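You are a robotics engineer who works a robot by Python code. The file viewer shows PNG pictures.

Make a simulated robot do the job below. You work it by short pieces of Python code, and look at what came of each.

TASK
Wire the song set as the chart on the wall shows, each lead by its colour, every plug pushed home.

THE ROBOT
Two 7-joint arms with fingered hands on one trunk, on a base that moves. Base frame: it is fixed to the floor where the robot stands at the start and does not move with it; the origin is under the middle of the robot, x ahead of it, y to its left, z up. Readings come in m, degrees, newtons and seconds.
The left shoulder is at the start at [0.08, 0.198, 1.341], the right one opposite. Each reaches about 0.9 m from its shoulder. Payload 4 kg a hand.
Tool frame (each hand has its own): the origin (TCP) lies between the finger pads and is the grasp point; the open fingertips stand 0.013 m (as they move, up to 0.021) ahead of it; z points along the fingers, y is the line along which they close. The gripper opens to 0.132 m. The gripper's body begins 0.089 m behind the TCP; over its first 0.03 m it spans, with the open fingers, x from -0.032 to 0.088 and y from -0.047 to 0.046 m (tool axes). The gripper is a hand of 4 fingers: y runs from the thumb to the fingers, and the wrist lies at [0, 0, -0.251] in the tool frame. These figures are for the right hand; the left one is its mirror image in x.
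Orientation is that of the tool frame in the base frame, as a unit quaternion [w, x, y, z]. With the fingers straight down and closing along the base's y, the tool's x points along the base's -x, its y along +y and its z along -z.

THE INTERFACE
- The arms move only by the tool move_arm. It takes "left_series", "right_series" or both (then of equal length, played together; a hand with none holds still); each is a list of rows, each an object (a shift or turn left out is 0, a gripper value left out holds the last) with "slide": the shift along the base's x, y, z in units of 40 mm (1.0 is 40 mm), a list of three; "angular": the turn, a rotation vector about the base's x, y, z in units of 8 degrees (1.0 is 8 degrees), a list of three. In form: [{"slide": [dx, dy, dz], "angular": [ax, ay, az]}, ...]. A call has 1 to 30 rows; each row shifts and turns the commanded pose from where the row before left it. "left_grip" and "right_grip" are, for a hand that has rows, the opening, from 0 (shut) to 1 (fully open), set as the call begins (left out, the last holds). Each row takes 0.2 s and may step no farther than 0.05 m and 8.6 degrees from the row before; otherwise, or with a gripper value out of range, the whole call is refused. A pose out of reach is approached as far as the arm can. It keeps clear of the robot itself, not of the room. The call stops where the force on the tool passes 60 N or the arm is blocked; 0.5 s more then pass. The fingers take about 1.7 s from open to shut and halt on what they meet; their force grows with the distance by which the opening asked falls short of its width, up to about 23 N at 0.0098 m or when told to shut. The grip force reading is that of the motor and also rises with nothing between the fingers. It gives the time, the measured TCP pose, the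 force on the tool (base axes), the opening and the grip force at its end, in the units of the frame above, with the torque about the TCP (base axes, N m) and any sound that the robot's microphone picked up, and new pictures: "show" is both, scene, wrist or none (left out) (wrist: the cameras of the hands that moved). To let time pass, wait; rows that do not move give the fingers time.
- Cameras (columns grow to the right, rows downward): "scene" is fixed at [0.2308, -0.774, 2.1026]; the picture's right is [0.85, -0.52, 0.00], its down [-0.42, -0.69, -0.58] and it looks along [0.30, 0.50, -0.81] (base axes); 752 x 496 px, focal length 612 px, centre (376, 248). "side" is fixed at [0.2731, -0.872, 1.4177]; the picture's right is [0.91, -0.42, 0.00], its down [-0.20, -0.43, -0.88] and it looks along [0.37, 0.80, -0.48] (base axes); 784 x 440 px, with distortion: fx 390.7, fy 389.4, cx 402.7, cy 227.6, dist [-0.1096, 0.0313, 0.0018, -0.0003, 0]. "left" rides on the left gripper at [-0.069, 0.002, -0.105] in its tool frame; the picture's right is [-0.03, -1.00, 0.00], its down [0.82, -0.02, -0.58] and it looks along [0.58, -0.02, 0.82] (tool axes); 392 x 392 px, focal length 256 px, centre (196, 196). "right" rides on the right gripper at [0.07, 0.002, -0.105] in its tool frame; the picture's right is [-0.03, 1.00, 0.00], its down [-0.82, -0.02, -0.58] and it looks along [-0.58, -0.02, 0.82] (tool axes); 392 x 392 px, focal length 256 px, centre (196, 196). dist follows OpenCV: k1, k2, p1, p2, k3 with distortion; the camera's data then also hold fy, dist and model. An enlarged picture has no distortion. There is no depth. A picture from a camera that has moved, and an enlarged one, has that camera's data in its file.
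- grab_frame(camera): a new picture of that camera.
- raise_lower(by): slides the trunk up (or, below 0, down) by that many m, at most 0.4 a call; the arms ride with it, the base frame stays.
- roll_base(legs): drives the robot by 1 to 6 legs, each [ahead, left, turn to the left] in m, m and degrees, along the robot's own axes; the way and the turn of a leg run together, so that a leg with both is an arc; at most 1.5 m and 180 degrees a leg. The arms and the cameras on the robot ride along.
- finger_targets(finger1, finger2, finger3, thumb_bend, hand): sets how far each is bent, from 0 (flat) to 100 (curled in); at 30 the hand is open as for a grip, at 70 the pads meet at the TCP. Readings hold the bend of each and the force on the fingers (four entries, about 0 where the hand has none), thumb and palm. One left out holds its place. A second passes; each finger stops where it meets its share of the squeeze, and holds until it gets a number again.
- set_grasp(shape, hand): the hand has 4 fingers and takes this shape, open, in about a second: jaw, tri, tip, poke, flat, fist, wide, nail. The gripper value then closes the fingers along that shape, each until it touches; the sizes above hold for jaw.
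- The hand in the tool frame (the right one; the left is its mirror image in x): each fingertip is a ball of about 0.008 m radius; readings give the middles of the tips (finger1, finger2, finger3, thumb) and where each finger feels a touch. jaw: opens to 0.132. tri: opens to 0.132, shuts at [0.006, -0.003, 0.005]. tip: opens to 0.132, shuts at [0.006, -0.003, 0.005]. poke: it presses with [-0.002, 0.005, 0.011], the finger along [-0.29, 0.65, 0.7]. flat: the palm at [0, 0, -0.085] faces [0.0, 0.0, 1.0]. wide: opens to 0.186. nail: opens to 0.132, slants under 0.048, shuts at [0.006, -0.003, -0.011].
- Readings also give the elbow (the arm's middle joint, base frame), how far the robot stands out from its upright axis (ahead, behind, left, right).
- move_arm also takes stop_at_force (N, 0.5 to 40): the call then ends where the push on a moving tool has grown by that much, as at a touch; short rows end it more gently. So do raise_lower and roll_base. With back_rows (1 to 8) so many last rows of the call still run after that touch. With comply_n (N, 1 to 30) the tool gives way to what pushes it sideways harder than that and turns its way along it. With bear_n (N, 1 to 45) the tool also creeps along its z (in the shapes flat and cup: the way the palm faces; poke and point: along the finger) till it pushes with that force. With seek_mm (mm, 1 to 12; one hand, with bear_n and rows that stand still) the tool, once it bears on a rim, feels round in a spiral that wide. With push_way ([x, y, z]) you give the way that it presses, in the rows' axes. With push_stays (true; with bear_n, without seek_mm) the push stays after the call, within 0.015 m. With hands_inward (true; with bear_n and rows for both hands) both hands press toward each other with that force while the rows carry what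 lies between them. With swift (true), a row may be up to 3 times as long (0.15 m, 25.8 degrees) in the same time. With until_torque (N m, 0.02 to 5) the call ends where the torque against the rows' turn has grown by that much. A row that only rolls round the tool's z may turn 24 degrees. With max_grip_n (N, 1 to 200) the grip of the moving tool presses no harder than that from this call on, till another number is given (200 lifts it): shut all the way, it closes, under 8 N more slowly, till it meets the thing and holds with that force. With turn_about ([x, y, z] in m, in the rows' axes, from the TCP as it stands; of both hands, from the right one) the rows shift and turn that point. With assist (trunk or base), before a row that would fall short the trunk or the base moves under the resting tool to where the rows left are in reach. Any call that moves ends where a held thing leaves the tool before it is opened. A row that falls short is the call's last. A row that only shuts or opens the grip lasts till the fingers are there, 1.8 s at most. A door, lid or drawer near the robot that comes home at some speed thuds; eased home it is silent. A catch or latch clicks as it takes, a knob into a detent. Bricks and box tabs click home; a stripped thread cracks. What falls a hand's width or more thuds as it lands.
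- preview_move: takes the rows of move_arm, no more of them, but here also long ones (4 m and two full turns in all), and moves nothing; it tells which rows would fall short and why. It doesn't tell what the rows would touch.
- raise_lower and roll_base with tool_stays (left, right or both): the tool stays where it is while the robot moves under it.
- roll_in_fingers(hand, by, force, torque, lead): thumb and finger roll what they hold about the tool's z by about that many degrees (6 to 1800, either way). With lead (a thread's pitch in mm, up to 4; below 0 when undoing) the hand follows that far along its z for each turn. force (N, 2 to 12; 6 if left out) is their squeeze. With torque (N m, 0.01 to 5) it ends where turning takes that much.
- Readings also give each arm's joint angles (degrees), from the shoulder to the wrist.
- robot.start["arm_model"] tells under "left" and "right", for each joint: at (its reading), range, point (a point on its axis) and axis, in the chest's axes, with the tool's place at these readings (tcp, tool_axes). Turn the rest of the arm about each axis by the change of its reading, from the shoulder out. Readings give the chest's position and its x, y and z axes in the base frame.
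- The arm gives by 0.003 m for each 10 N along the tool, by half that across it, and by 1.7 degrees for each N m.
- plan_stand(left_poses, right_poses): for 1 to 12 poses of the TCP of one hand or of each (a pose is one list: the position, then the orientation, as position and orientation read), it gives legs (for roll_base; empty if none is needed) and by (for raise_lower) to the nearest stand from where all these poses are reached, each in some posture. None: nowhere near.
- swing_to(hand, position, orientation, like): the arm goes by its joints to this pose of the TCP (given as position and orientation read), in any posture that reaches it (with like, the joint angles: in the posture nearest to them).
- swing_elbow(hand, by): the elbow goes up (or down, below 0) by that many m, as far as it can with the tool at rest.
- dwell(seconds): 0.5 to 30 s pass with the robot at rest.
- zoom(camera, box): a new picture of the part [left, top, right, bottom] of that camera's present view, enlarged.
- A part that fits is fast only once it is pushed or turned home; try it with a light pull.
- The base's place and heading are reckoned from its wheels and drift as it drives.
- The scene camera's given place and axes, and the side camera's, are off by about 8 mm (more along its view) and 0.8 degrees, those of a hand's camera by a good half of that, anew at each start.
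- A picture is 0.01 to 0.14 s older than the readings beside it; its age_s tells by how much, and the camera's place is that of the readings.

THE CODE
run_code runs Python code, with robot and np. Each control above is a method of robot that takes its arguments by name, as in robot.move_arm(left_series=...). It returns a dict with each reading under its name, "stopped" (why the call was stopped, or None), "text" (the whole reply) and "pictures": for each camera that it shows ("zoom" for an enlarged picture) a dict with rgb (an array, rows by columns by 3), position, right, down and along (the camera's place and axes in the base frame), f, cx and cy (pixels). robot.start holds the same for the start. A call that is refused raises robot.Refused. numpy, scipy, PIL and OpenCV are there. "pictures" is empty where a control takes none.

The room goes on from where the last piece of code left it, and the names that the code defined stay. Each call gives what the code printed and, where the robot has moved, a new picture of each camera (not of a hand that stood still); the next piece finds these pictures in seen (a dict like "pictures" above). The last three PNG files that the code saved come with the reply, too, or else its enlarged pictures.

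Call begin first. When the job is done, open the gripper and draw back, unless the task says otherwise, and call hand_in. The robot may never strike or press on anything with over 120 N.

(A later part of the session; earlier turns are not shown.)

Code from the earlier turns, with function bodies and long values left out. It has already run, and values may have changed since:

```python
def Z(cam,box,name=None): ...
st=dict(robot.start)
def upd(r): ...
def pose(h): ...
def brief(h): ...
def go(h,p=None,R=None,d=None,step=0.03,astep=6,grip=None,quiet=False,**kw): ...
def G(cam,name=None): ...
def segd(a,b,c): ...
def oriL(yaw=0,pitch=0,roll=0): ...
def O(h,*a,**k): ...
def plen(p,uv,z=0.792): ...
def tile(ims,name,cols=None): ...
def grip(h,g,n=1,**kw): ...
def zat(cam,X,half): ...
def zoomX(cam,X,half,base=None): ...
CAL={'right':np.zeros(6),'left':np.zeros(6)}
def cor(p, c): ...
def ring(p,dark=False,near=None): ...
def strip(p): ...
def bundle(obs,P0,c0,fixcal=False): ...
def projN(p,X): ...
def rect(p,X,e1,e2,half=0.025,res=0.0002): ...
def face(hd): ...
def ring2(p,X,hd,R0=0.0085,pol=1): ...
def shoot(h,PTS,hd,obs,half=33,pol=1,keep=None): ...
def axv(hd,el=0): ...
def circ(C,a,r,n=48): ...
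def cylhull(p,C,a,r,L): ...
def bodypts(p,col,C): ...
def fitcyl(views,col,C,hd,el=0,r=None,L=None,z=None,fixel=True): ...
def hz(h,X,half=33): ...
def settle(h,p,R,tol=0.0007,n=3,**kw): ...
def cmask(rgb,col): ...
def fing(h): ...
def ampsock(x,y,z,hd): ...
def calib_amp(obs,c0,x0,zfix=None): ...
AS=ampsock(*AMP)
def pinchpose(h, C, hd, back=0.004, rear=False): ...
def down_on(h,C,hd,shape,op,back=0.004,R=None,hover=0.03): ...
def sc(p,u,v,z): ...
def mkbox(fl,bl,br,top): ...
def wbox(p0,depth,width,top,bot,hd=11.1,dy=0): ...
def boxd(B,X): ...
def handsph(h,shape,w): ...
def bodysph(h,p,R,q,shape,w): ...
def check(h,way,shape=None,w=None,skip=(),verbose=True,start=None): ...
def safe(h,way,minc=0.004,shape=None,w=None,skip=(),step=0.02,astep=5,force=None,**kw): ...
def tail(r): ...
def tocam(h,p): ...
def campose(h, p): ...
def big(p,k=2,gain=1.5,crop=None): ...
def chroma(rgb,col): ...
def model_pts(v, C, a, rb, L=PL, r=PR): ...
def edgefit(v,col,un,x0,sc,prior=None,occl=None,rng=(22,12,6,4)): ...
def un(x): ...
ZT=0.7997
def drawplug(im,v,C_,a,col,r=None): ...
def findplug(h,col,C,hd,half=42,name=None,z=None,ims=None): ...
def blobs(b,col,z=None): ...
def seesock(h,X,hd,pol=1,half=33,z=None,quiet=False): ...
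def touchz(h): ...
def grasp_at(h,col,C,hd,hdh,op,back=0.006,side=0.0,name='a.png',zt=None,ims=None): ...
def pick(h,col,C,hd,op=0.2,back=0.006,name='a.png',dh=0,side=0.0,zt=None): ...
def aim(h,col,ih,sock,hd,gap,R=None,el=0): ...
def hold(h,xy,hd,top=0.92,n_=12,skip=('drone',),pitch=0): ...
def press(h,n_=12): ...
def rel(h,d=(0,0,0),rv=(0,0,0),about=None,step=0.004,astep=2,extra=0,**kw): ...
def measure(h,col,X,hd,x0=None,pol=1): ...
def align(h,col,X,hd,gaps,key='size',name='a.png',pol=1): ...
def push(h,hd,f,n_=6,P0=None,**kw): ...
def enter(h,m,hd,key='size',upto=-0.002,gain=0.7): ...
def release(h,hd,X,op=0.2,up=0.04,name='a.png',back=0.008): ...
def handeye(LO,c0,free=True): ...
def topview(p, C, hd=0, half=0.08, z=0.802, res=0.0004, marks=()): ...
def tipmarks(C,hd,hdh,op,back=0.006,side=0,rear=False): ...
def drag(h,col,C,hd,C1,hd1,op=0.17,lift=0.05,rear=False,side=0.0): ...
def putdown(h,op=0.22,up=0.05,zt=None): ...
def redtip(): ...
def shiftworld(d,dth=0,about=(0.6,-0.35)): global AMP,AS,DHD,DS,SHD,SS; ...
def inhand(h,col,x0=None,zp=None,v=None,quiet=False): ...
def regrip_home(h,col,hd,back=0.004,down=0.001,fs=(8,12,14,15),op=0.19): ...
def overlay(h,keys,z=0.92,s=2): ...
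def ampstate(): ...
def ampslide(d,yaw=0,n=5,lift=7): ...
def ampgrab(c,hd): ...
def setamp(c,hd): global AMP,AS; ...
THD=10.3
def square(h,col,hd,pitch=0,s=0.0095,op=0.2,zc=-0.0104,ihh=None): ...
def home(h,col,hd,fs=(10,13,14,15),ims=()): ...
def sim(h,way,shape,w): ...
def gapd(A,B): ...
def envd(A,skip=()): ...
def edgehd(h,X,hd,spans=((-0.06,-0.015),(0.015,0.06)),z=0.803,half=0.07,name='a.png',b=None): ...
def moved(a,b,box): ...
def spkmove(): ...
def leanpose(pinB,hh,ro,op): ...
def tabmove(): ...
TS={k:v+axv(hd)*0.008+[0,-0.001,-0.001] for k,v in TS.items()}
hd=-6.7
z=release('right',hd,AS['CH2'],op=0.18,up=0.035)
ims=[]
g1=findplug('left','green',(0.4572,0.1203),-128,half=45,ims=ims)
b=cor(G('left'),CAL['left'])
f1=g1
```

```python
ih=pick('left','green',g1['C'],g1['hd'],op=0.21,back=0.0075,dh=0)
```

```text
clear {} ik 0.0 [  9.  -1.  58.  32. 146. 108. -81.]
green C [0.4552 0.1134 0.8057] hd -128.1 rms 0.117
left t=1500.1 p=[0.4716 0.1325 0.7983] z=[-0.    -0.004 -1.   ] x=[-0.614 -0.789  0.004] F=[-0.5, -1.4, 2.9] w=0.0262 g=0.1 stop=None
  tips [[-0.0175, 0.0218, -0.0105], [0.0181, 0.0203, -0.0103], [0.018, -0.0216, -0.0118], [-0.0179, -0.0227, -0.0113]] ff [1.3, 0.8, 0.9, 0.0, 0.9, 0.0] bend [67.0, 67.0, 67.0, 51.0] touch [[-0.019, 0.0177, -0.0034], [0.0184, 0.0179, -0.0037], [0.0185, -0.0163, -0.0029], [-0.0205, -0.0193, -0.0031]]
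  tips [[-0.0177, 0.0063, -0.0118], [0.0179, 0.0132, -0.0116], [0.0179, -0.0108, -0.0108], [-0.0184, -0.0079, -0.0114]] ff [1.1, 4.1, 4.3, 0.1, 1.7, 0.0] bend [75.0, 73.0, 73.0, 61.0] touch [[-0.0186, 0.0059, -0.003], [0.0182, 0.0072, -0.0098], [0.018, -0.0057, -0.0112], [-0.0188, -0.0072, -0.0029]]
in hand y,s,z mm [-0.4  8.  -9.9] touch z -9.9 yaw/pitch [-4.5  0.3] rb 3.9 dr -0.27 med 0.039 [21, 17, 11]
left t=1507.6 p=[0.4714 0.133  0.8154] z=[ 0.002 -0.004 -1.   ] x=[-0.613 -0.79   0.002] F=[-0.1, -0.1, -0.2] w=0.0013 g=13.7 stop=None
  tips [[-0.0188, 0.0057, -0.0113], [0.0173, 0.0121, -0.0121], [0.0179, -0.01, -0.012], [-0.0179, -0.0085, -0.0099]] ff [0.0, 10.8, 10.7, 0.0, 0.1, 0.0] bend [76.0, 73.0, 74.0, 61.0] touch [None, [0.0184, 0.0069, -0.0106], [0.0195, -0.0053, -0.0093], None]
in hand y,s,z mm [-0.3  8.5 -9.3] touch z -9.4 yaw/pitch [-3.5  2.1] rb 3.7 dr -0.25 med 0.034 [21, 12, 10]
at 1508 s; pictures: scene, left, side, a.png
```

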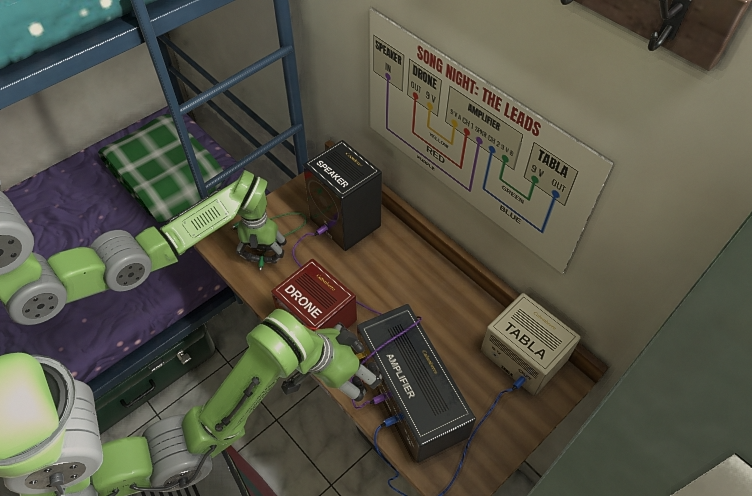

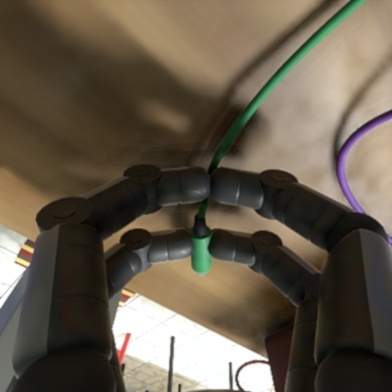

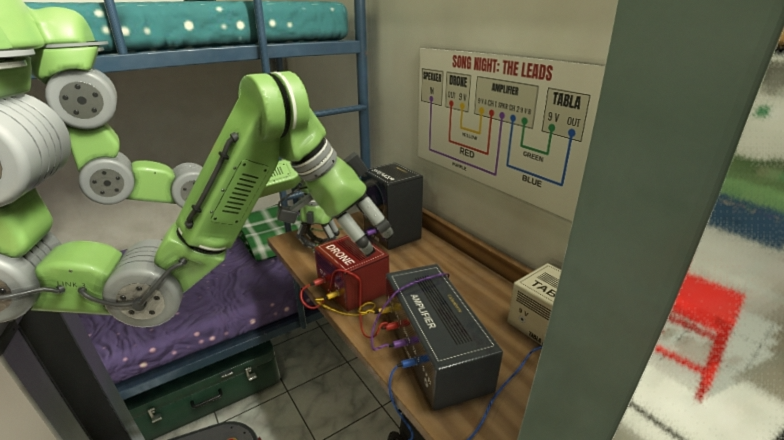

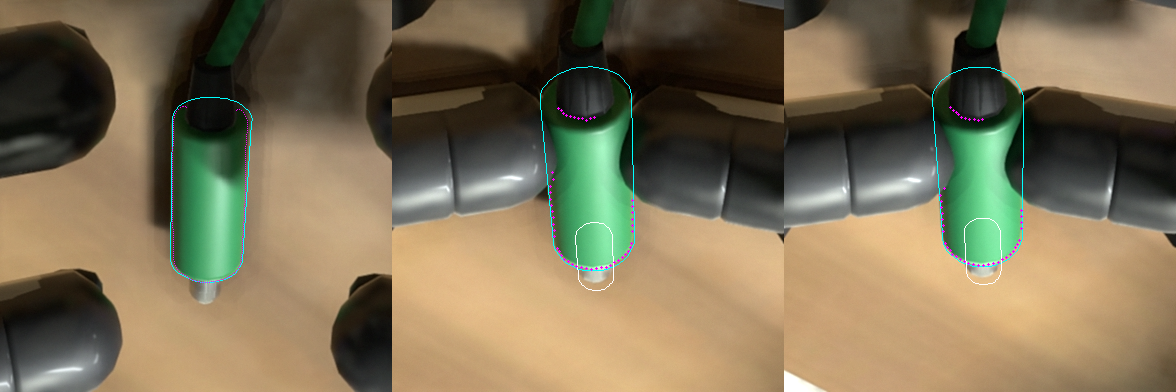

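```python
assert safe('right',[((0.42,-0.39,1.21),O('right',0,42))])
assert safe('left',[((0.48,0.14,0.92),oriL(-110)),((0.50,0.15,1.02),oriL(-50)),((0.51,0.15,1.12),oriL(-15,25)),((0.52,0.13,1.27),oriL(-15,45))],step=0.015,astep=7)
ih=inhand('left','green'); fing('left')
a=Z('side',[230,60,470,280]); tile([ih['im'],a['rgb']],'a.png')
```

```text
clear {} ik 0.0 [ 14. -24.  90.  92. 121. 159.  15.]
right t=1509.0 p=[ 0.4202 -0.3891  1.2128] z=[ 0.664 -0.003 -0.748] x=[-0.748  0.001 -0.664] F=[0.4, 0.0, -0.1] w=0.0238 g=0.0 stop=None err 2.9 mm 0.4 deg
clear {'table': (0.034, 'hand', 0, 0.14)} ik 0.0 [ 19.  12.  75.  71. 140. 155.  11.]
left t=1518.4 p=[0.5208 0.1275 1.2717] z=[ 0.681 -0.188 -0.707] x=[ 0.683 -0.184  0.707] F=[-0.7, -0.5, 0.1] w=0.0014 g=13.9 stop=None err 3.1 mm 0.3 deg
in hand y,s,z mm [-0.4  7.9 -9.2] touch z -9.2 yaw/pitch [-2.1  3.2] rb 3.9 dr -0.09 med 0.031 [21, 11, 10]
  tips [[-0.0188, 0.0057, -0.0113], [0.0173, 0.0121, -0.0121], [0.0179, -0.01, -0.012], [-0.0179, -0.0085, -0.0099]] ff [0.1, 10.8, 10.5, 0.0, 0.0, 0.0] bend [76.0, 73.0, 74.0, 61.0] touch [None, [0.0179, 0.0064, -0.0101], [0.0191, -0.0044, -0.0094], None]
at 1521 s; pictures: scene, right, left, side, a.png
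```

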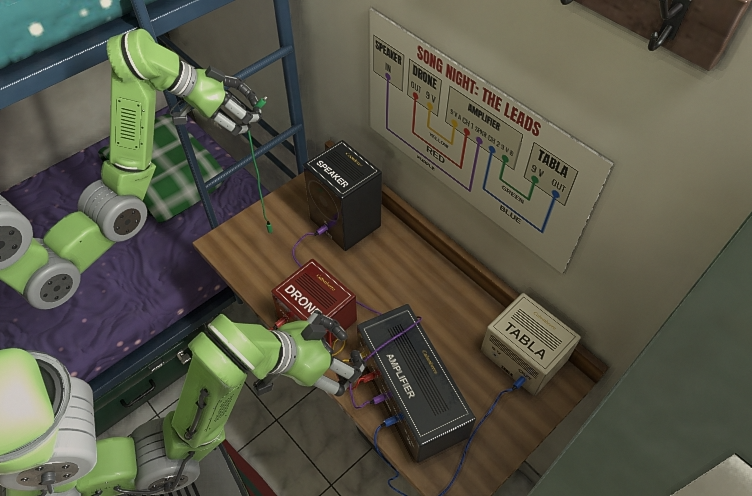

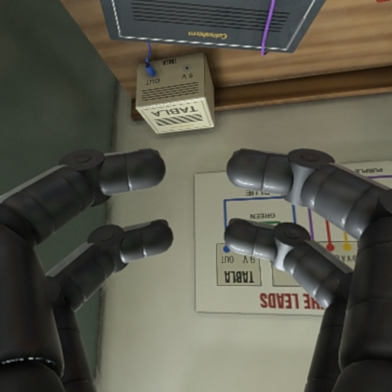

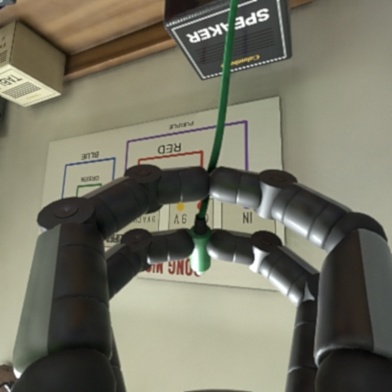

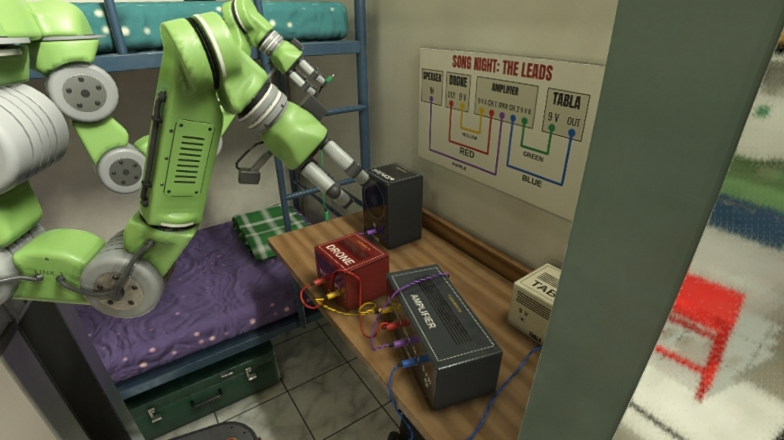

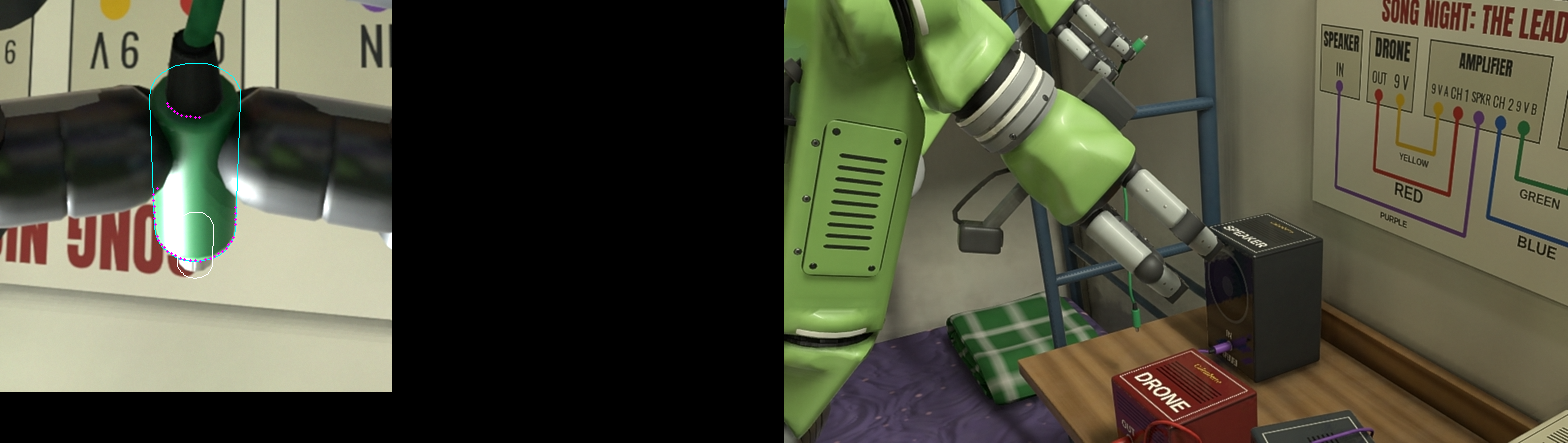

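```python
r=upd(robot.raise_lower(by=0.06)); print(st['chest position'],r['stopped'])
r=upd(robot.roll_base(legs=[[0.05,-0.155,0.4],[0.18,0,0]])); print(r['stopped'],st['robot x, y, heading'],brief('left'),brief('right'))
r=upd(robot.raise_lower(by=-0.08)); print(st['chest position'],r['stopped'],brief('left'),brief('right')); fing('left')
```

```text
[-0.0658, -0.1311, 1.385] None
None [0.1546, -0.2848, -0.2] left t=1532.9 p=[ 0.7502 -0.0283  1.3305] z=[ 0.678 -0.187 -0.711] x=[ 0.686 -0.184  0.704] F=[-0.2, 0.4, -0.7] w=0.0 g=13.8 stop=None right t=1532.9 p=[ 0.6496 -0.544   1.271 ] z=[ 0.664 -0.002 -0.748] x=[-0.748 -0.001 -0.664] F=[-0.1, 0.3, 0.0] w=0.0238 g=0.2 stop=None
[0.1599, -0.2881, 1.3074] None left t=1534.5 p=[ 0.7453 -0.0278  1.2526] z=[ 0.68  -0.185 -0.709] x=[ 0.685 -0.183  0.705] F=[-0.4, -0.1, 0.5] w=0.0 g=14.1 stop=None right t=1534.5 p=[ 0.6454 -0.5451  1.1925] z=[ 0.665 -0.002 -0.747] x=[-0.747 -0.001 -0.665] F=[-0.1, -0.1, 0.1] w=0.0238 g=0.0 stop=None
  tips [[-0.0177, 0.0047, -0.0105], [0.0173, 0.0121, -0.0121], [0.0179, -0.01, -0.012], [-0.0179, -0.0085, -0.0099]] ff [0.0, 10.7, 10.3, 0.0, 0.0, 0.0] bend [76.0, 73.0, 74.0, 61.0] touch [None, [0.0182, 0.0053, -0.0105], [0.0191, -0.0054, -0.0091], None]
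at 1535 s; pictures: scene, right, left, side
```

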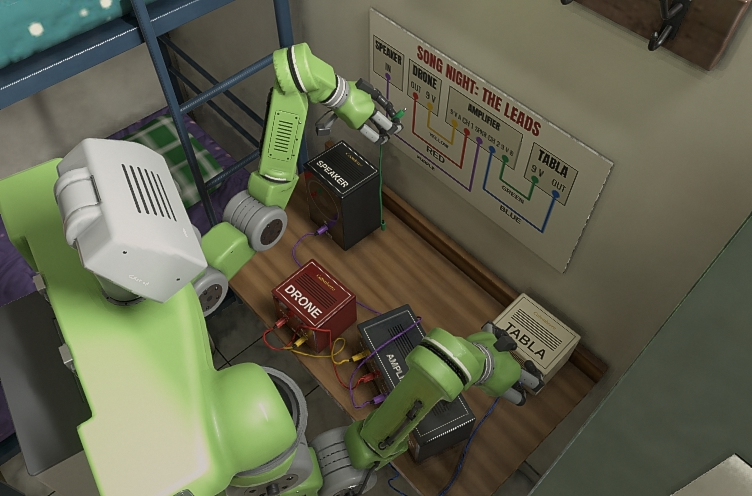

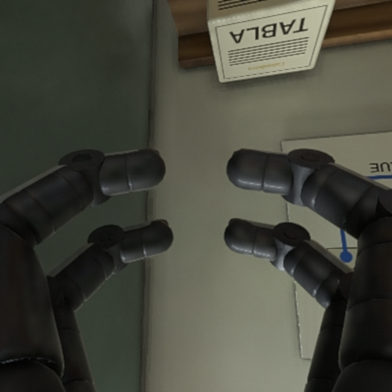

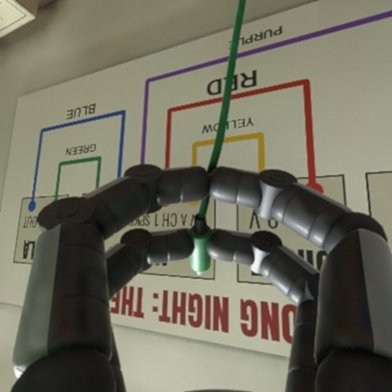

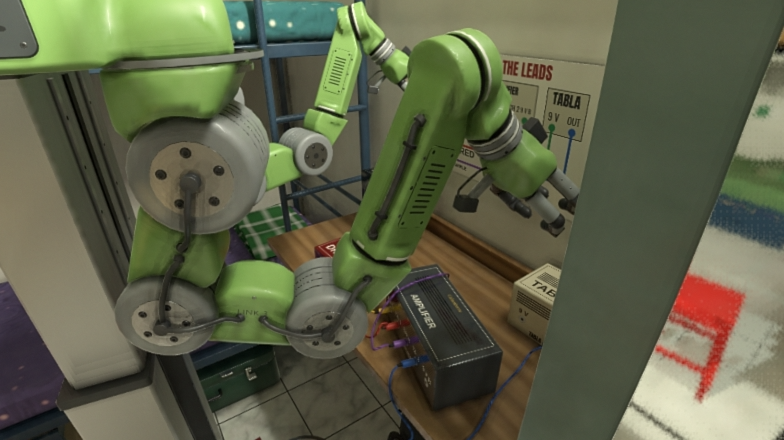

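```python
hd=THD
way=[((0.80,-0.05,1.22),oriL(-15,42)),((0.80,-0.12,1.15),oriL(-15,35)),((0.79,-0.24,1.06),oriL(-10,20)),((0.76,-0.34,0.98),oriL(0,8)),((0.715,-0.42,0.94),oriL(hd+2,0))]
assert safe('left',way,step=0.012,minc=0.004)
ih=inhand('left','green'); fing('left')
a=Z('scene',[340,230,560,400]); tile([ih['im'],a['rgb']],'a.png')
```

```text
clear {} ik 0.0 [-34.  38.  31.  35. 132. 132.  89.]
left t=1550.0 p=[ 0.7123 -0.4206  0.9416] z=[-0.006 -0.003 -1.   ] x=[ 0.977  0.213 -0.006] F=[1.2, 0.4, -0.5] w=0.0 g=13.8 stop=None err 3.2 mm 0.4 deg
in hand y,s,z mm [-0.4  8.9 -8.1] touch z -8.1 yaw/pitch [-1.2  2.1] rb 3.8 dr -0.12 med 0.032 [21, 10, 10]
  tips [[-0.0177, 0.0047, -0.0105], [0.0179, 0.0114, -0.0121], [0.0179, -0.01, -0.012], [-0.0179, -0.0085, -0.0099]] ff [0.0, 12.7, 12.2, 0.0, 0.0, 0.0] bend [76.0, 73.0, 74.0, 61.0] touch [None, [0.0182, 0.0063, -0.0081], [0.0183, -0.0052, -0.0092], None]
at 1550 s; pictures: scene, left, side, a.png
```

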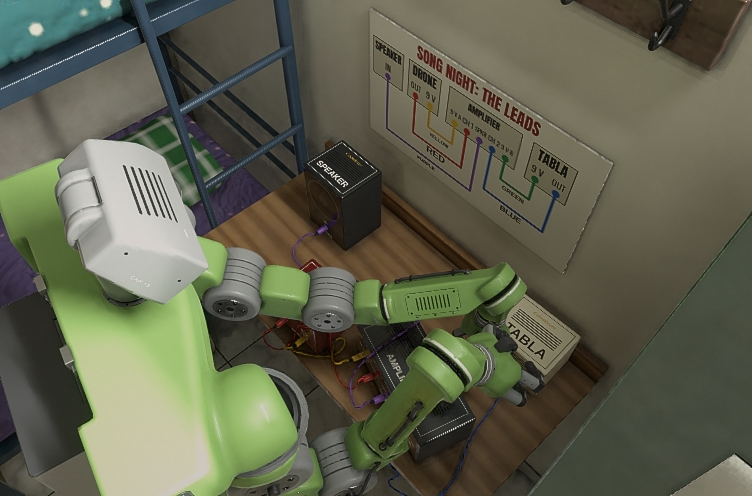

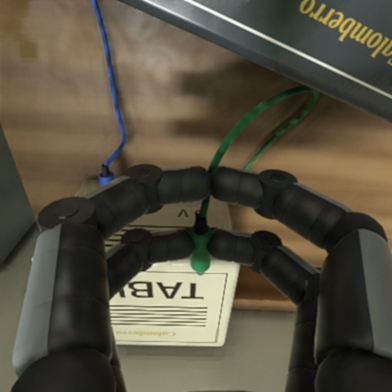

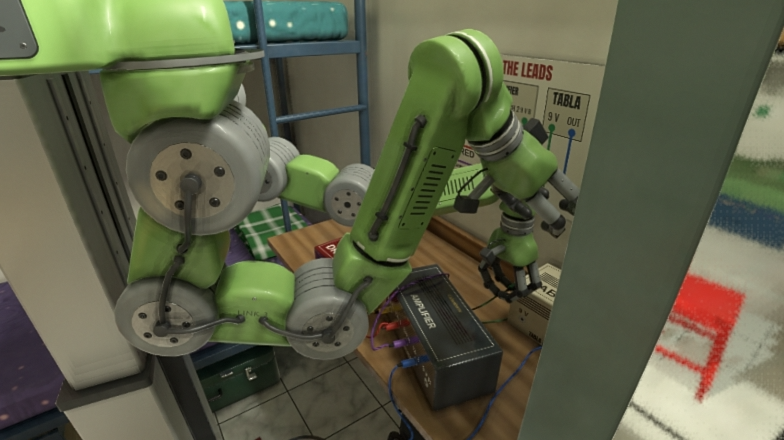

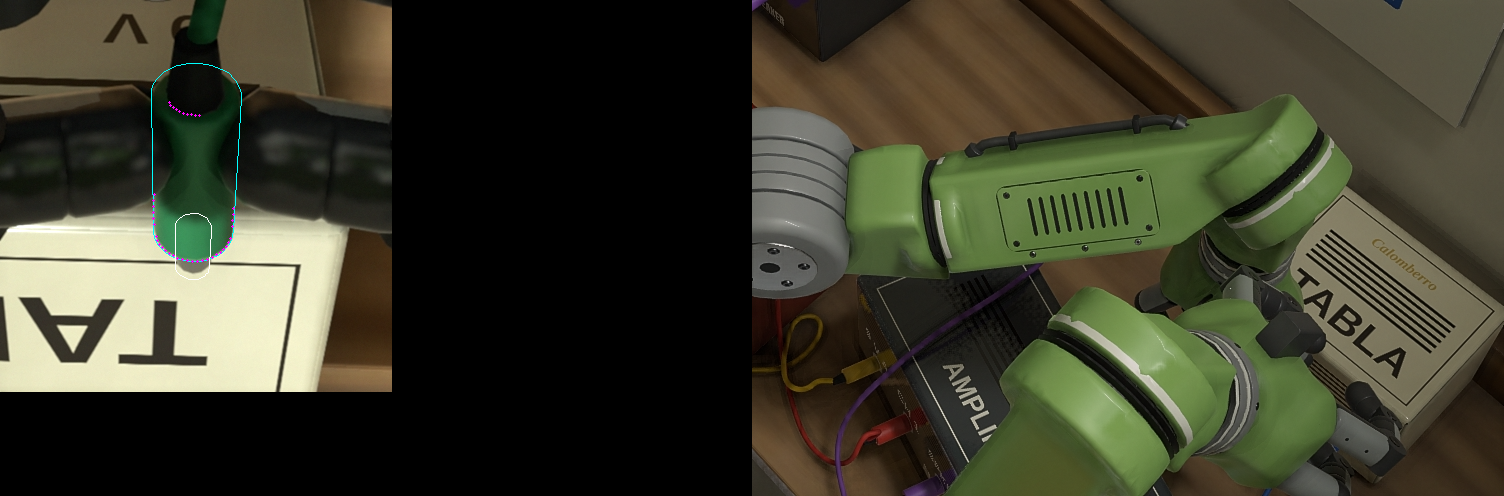

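```python
pt,Rt=aim('left','green',ih,TS['9V'],hd,0.022,R=oriL(hd)); print(pt)
assert safe('left',[(pt+[0,0,0.05],Rt),(pt+[0,0,0.008],Rt)],minc=0.002,step=0.008,force=3)
X=TS['9V'].copy(); X[2]=0.840
m=measure('left','green',X,hd,pol=-1); print(m['S'])
tile([m['ih']['im'],m['ss']['pic']['rgb'],G('left')],'a.png')
```

```text
[ 0.7141 -0.4245  0.8312]
clear {'amp': (0.009, 'hand', 1, 1.0)} ik 0.0 [-35.  41.  14.  38. 142. 111.  98.]
left t=1555.2 p=[ 0.7145 -0.4228  0.8396] z=[ 0.037  0.011 -0.999] x=[0.987 0.155 0.038] F=[0.1, 0.8, 0.7] w=0.0 g=14.1 stop=None err 1.8 mm 0.3 deg
in hand y,s,z mm [-0.6  8.  -8.8] touch z -8.9 yaw/pitch [-0.5  1.7] rb 4.1 dr -0.11 med 0.022 [21, 9, 10]
ok True gap,left,up mm: size [23.  -1.4 -8.8] z [ 25.   -1.3 -10.1] | yaw err 0.7 elev 0.6 sock [ 0.7844 -0.411   0.8413]
{'size': array([ 0.7844, -0.411 ,  0.8413]), 'z': array([ 0.7863, -0.4106,  0.84  ]), 'face': array([ 0.7844, -0.411 ,  0.8413])}
at 1555 s; pictures: scene, left, side, a.png
```

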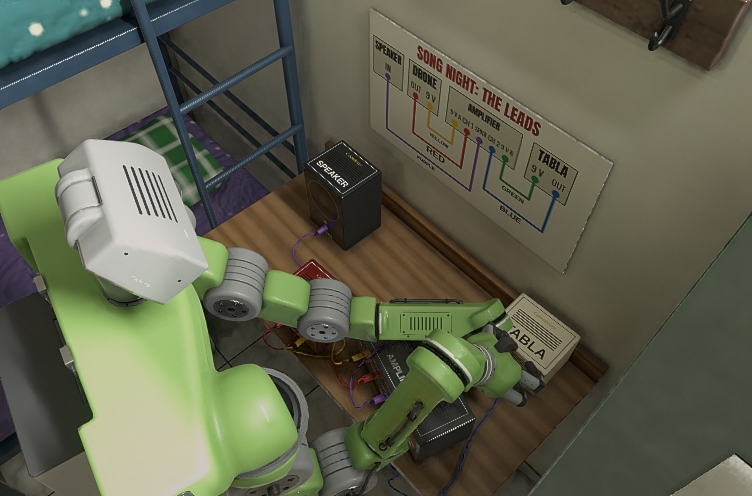

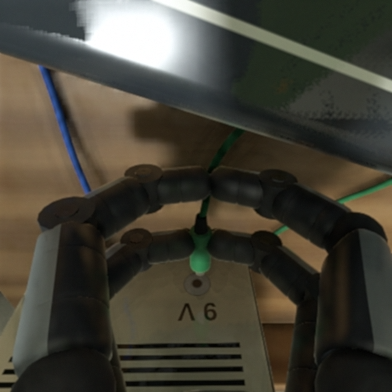

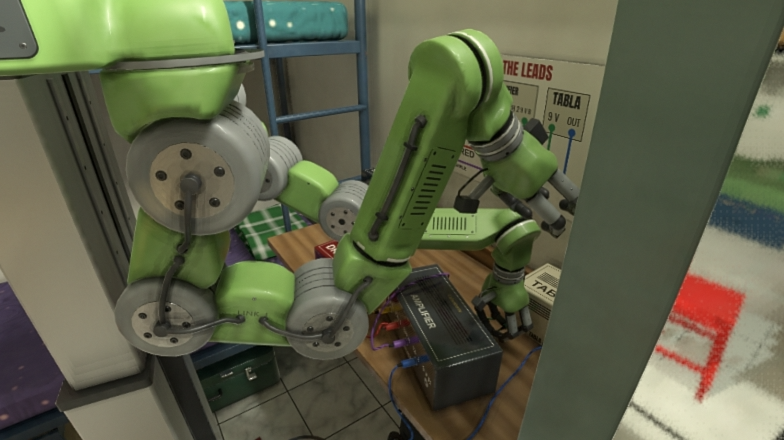

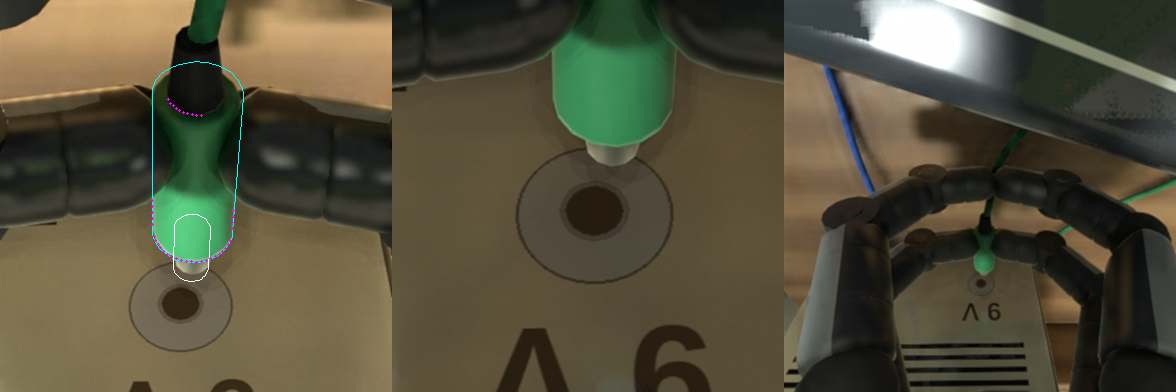

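```python
X=m['S']['z'].copy(); X[2]=0.8405; e=m['e']['z']
r=rel('left',axv(hd)*(e[0]-0.013)+axv(hd+90)*e[1]+[0,0,-0.004],np.array([0,0,m['dy']])+axv(hd+90)*m['el'],about=m['tip']-m['P'],step=0.003,stop_at_force=3)
r=rel('left',[0,0,e[2]+0.0045],step=0.0015,stop_at_force=3,extra=1); print(brief('left'))
m=measure('left','green',X,hd,pol=-1); print(m['S'])
tile([m['ih']['im'],m['ss']['pic']['rgb'],G('left')],'a.png')
```

```text
left t=1558.3 p=[ 0.7268 -0.4225  0.8324] z=[ 0.028  0.006 -1.   ] x=[0.984 0.173 0.028] F=[0.0, 0.3, 0.6] w=0.0 g=13.3 stop=None
in hand y,s,z mm [-0.5  8.3 -8.5] touch z -8.6 yaw/pitch [-0.6  1.8] rb 4.0 dr -0.05 med 0.019 [21, 9, 10]
ok True gap,left,up mm: size [11.6 -0.4 -0.4] z [11.5 -0.4 -0.3] | yaw err -0.3 elev 0.0 sock [ 0.7864 -0.4109  0.8404]
{'size': array([ 0.7864, -0.4109,  0.8404]), 'z': array([ 0.7863, -0.4109,  0.8405]), 'face': array([ 0.7864, -0.4109,  0.8404])}
at 1558 s; pictures: scene, left, side, a.png
```

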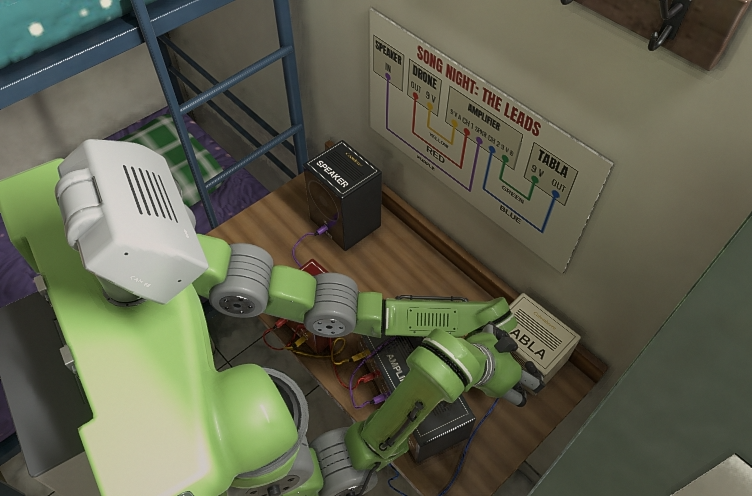

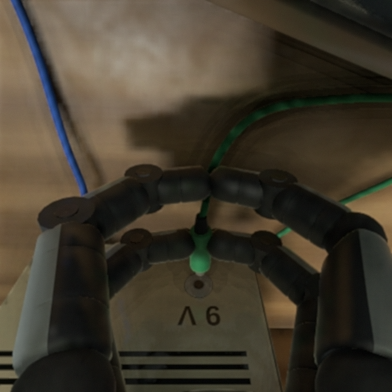

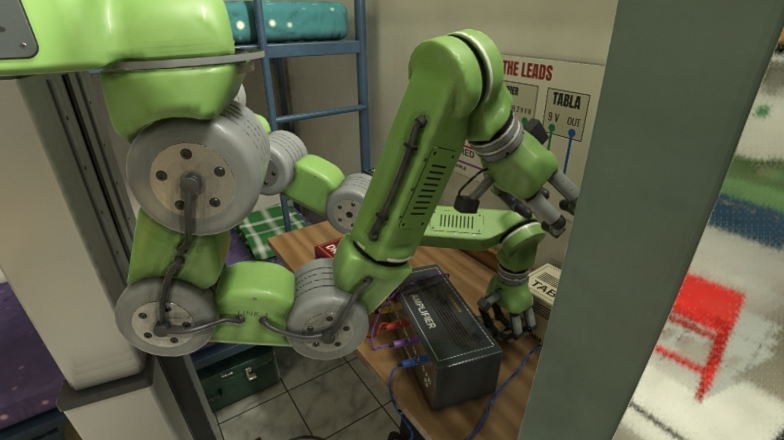

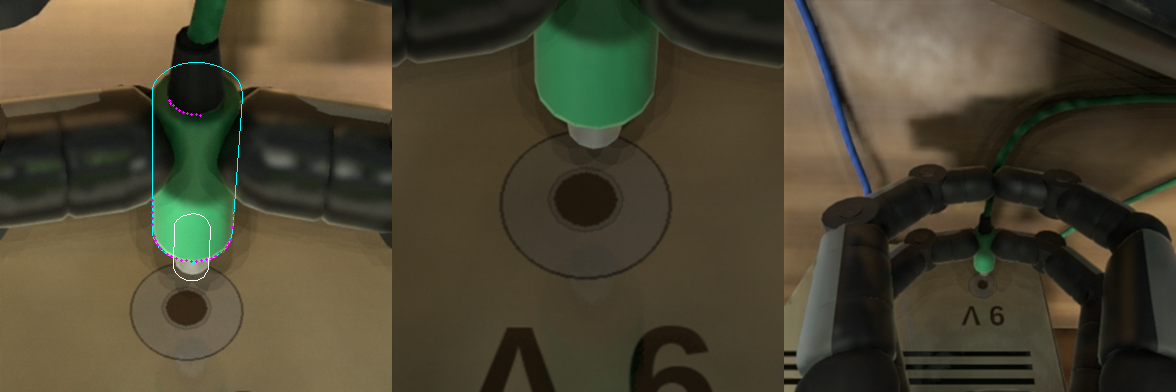

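```python
P0=enter('left',m,hd,key='z',upto=-0.002)
i0=inhand('left','green'); sn=False
if (pose('left')[0]-P0)@axv(hd)>0.0005:
    for f in (4,7,9,11):
        sn=push('left',hd,f,6,P0)
        if sn: break
i=inhand('left','green'); tile([i0['im'],i['im'],G('left')],'a.png'); fing('left')
```

```text
entered mm [ 0.7  1.2 -1.3] [-2.5, -0.6, 1.2] None
  | stops so far: 2
in hand y,s,z mm [-0.5  8.3 -8.5] touch z -8.6 yaw/pitch [-0.   0.2] rb 4.1 dr -0.02 med 0.02 [21, 10, 10]
push 4 travel mm [ 2.6 -0.2 -1.8] F mean [-3.1  0.2  0.3] now -3.4 None   | stops so far: 2
push 7 travel mm [ 3.5 -0.2 -2. ] F mean [-4.8  0.   0.6] now -6.6 None   | stops so far: 2
push 9 travel mm [ 5.1 -0.2 -1.8] F mean [-8.1  0.2  0.6] now -7.7 None   | stops so far: 2
push 11 travel mm [ 8.6 -0.8 -2.5] F mean [-7.3  0.8  1.4] now -11.5 None   | heard: snap | stops so far: 2
in hand y,s,z mm [-0.5  7.7 -8.6] touch z -8.7 yaw/pitch [-1.5  0. ] rb 4.0 dr 0.03 med 0.024 [21, 10, 11]
  tips [[-0.0177, 0.0047, -0.0105], [0.0179, 0.0114, -0.0121], [0.0179, -0.01, -0.012], [-0.0179, -0.0096, -0.0087]] ff [0.1, 13.4, 14.5, 0.1, 0.0, 0.0] bend [76.0, 73.0, 74.0, 61.0] touch [None, [0.0171, 0.0064, -0.0095], [0.0193, -0.0044, -0.0091], None]
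at 1567 s; pictures: scene, left, side, a.png
```

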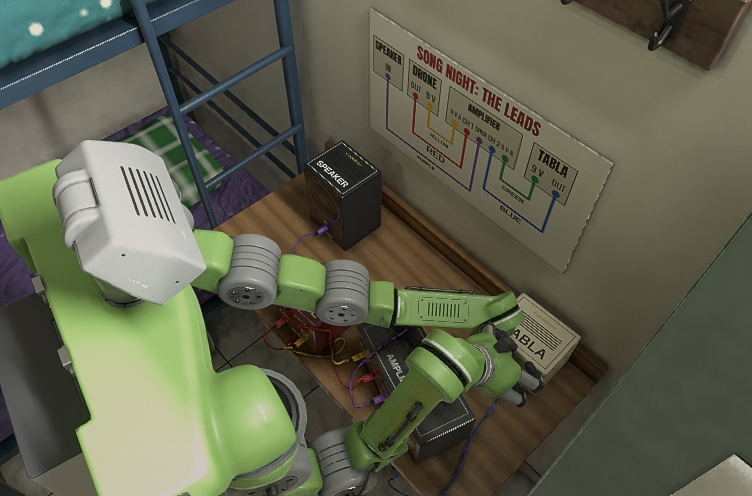

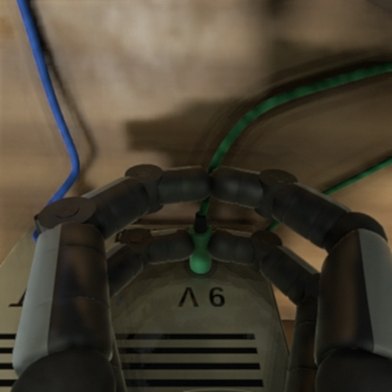

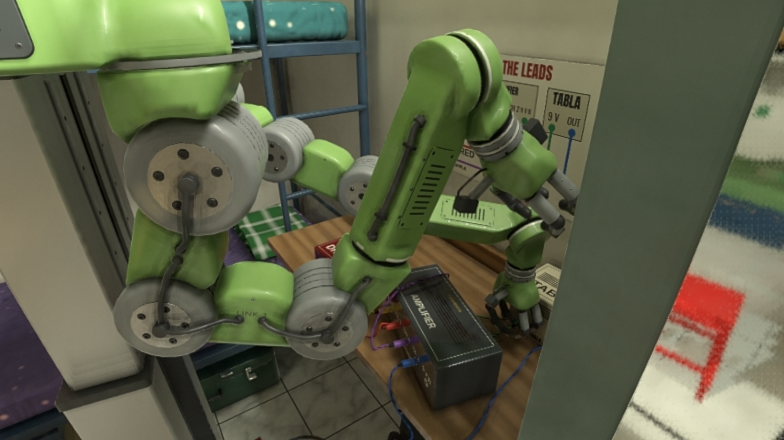

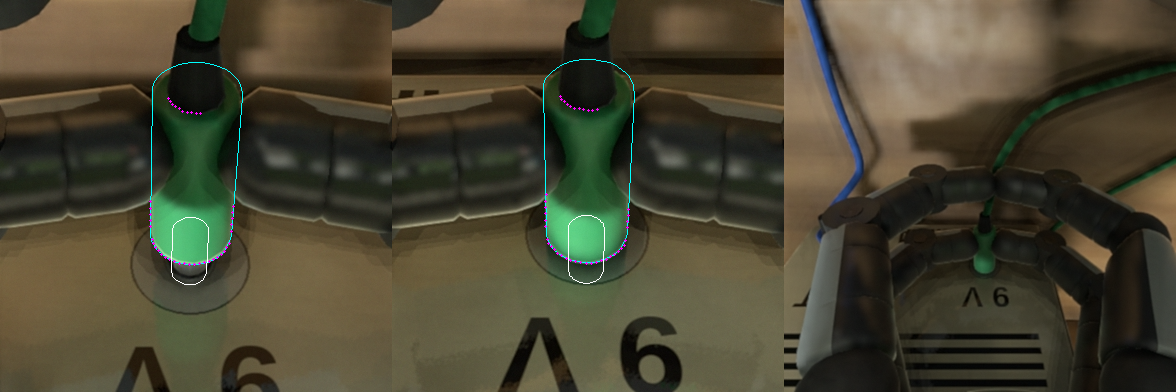

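```python
z=release('left',hd,TS['9V'],op=0.19,up=0.04,back=0.008)
assert safe('left',[((0.73,-0.40,0.96),oriL(5))],step=0.015,force=3)
grip('left',0.8)
assert safe('left',[((0.70,-0.33,0.99),oriL(0))],step=0.02)
b=cor(G('left'),CAL['left']); bl=blobs(b,'green')
tile([z['rgb'],topview(b,(0.74,-0.33),0,half=0.17,res=0.0005)],'a.png')
```

```text
push 1 travel mm [0. 0. 0.] F mean [-3.3  0.5  1.3] now 0.7 None   | stops so far: 2
pull [2.12, 0.7, 0.18] moved mm -0.2   | stops so far: 2
left t=1573.0 p=[ 0.7374 -0.4207  0.8726] z=[ 0.032  0.003 -0.999] x=[0.984 0.173 0.032] F=[-0.1, 0.1, -0.3] w=0.025 g=0.0 stop=None
clear {'tabla': (0.025, 'hand', 0, 0.17)} ik 0.0 [-32.  41.  25.  43. 126. 140.  73.]
left t=1577.1 p=[ 0.7298 -0.3986  0.9586] z=[-0.002  0.004 -1.   ] x=[ 0.996  0.084 -0.002] F=[-0.8, 0.4, -0.2] w=0.025 g=0.0 stop=None err 2.0 mm 0.3 deg
clear {} ik 0.0 [-27.  20.  53.  43. 110. 159.  47.]
left t=1580.3 p=[ 0.6996 -0.3308  0.9905] z=[-0.002 -0.006 -1.   ] x=[ 1.    -0.002 -0.002] F=[-0.1, 0.2, 0.3] w=0.1047 g=0.0 stop=None err 1.0 mm 0.4 deg
green [ 0.794  -0.4252  0.8057] -174 290
green [ 0.8507 -0.3499  0.8057] -171 148
at 1580 s; pictures: scene, left, side, a.png
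```

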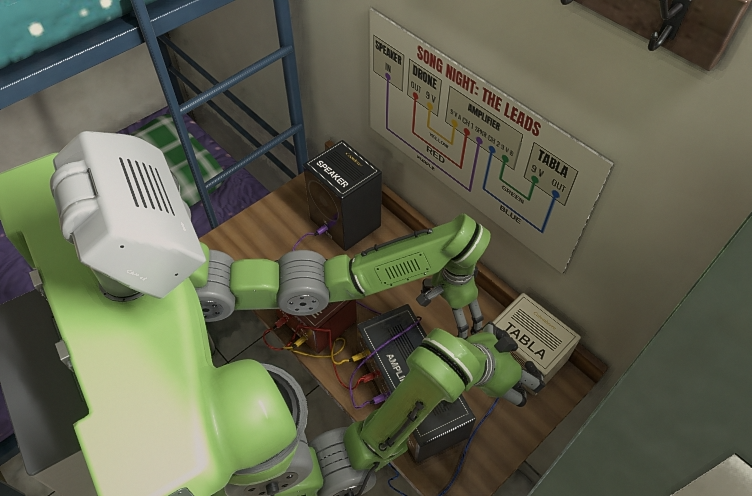

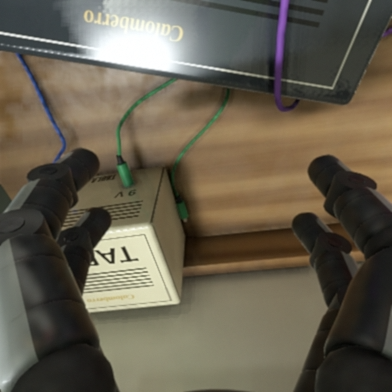

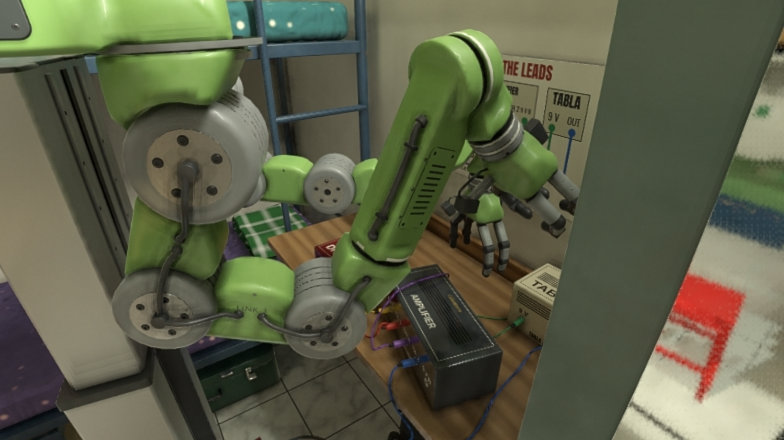

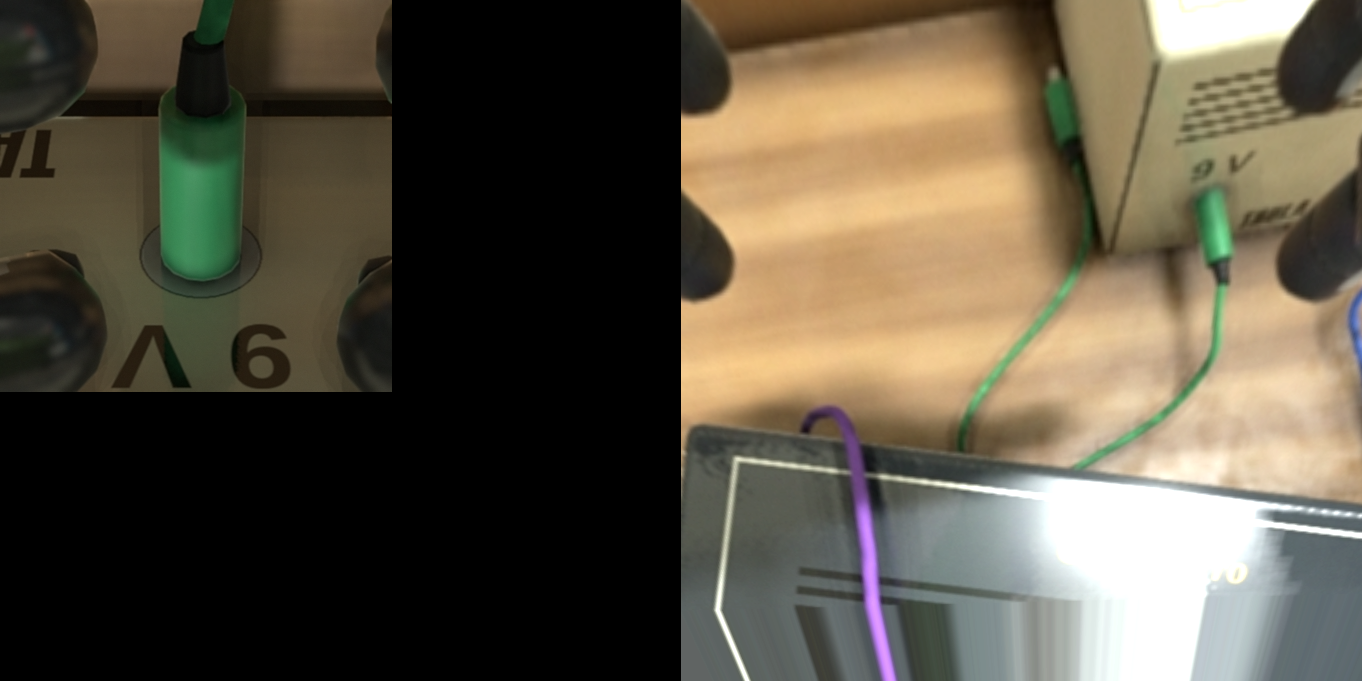

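```python
upd(robot.set_grasp(shape='jaw',hand='left')); grip('left',0.0,n=3)
R=oriL(-90); p=np.array([0.716,-0.362,ZT+0.0135])
c_,e_=check('left',[((0.71,-0.34,0.99),oriL(-45)),(p+[0,0,0.16],R),(p,R),((0.722,-0.20,p[2]),R)],'jaw',0.003,skip=('table',))
assert safe('left',[((0.71,-0.34,0.99),oriL(-45)),(p+[0,0,0.16],R),(p+[0,0,0.045],R)],minc=0.003,astep=7)
b=cor(G('left'),CAL['left'])
tile([topview(b,(0.74,-0.36),0,half=0.10,res=0.0004,marks=[(p+[0,0.018,0],0.008),(p-[0,0.018,0],0.008)]),overlay('left',('amp','tabla'),z=0.915,s=1)],'a.png')
```

```text
clear {'tabla': (0.014, 'hand', 3, 0.1), 'amp': (-0.001, 'hand', 3, 0.7)} ik 0.0 [-12.   9.  54.  26. 146. 107. -22.]
clear {'tabla': (0.014, 'hand', 2, 0.86), 'amp': (0.007, 'hand', 2, 0.86)} ik 0.0 [-29.  26.  46.  18. 145. 109.  -5.]
left t=1592.0 p=[ 0.7174 -0.3621  0.8576] z=[-0.007 -0.001 -1.   ] x=[ 0.008 -1.     0.001] F=[0.9, 0.0, -0.3] w=0.0001 g=23.1 stop=None err 1.5 mm 0.6 deg
at 1592 s; pictures: scene, left, side, a.png
```

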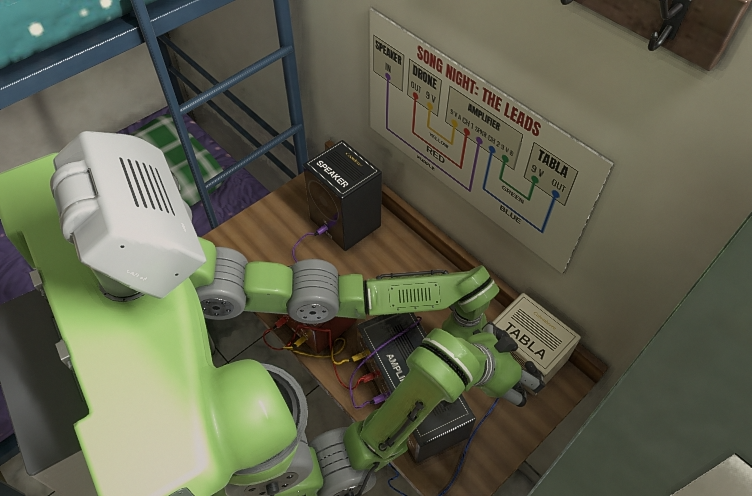

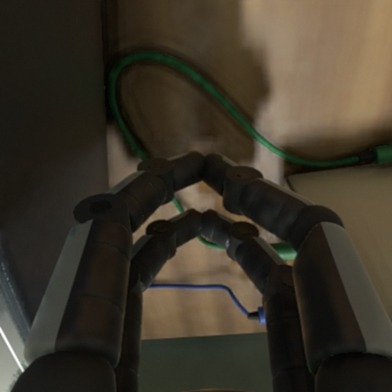

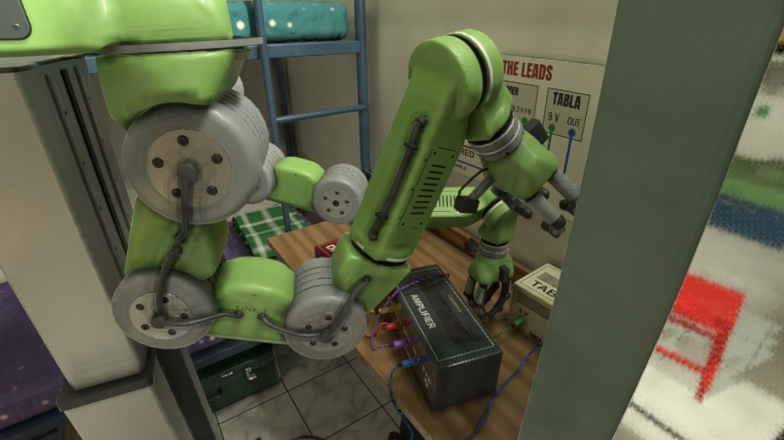

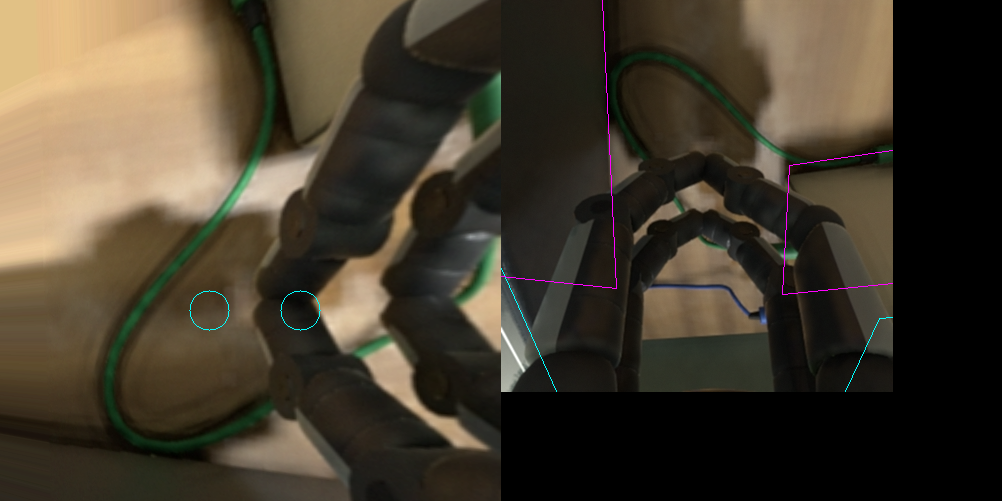

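```python
go('left',[0.718,-0.358,ZT+0.017],R,step=0.006,stop_at_force=3)
rel('left',[0,0,-0.005],step=0.001,stop_at_force=1.8); print(brief('left')); fing('left')
zz=pose('left')[0][2]+0.0005
r=go('left',[0.732,-0.28,zz],R,step=0.008,stop_at_force=5)
a=G('left')
if not r['stopped']: r=go('left',[0.734,-0.215,zz],R,step=0.008,stop_at_force=4)
tile([a,G('left'),Z('side',[420,250,560,360])['rgb']],'a.png')
```

```text
left t=1594.1 p=[ 0.7184 -0.3565  0.817 ] z=[ 0.004  0.004 -1.   ] x=[ 0.    -1.    -0.004] F=[-0.1, 0.1, -0.5] w=0.0001 g=22.7 stop=None err 1.6 mm 0.3 deg
left t=1595.5 p=[ 0.7176 -0.3587  0.8138] z=[ 0.006  0.003 -1.   ] x=[-0.001 -1.    -0.003] F=[0.0, 0.0, 1.4] w=0.0001 g=23.1 stop=stopped in row 5 (left hand): the force on the tool changed by as much as was asked; the commanded pose now lies on the row's line, as far along as the tool got
  tips [[-0.0176, 0.0048, 0.0046], [0.0179, 0.0054, 0.0049], [0.018, -0.0034, 0.0053], [-0.0183, -0.0045, 0.0046]] ff [0.0, 0.1, 0.0, 0.0, 0.0, 0.1] bend [71.0, 71.0, 71.0, 70.0] touch [None, [0.0182, 0.0054, -0.0088], [0.0195, -0.0058, -0.0096], None]
left t=1599.1 p=[ 0.7312 -0.2775  0.8143] z=[ 0.006  0.003 -1.   ] x=[-0.001 -1.    -0.003] F=[0.0, -0.8, 0.3] w=0.0001 g=22.6 stop=None err 2.6 mm 0.4 deg
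left t=1602.4 p=[ 0.7346 -0.2172  0.814 ] z=[-0.01  -0.001 -1.   ] x=[ 0.    -1.     0.001] F=[0.5, -2.0, 0.1] w=0.0001 g=22.8 stop=stopped in row 8 (left hand): the force on the tool changed by as much as was asked; the commanded pose now lies on the row's line, as far along as the tool got err 2.3 mm 0.6 deg
at 1602 s; pictures: scene, left, side
```

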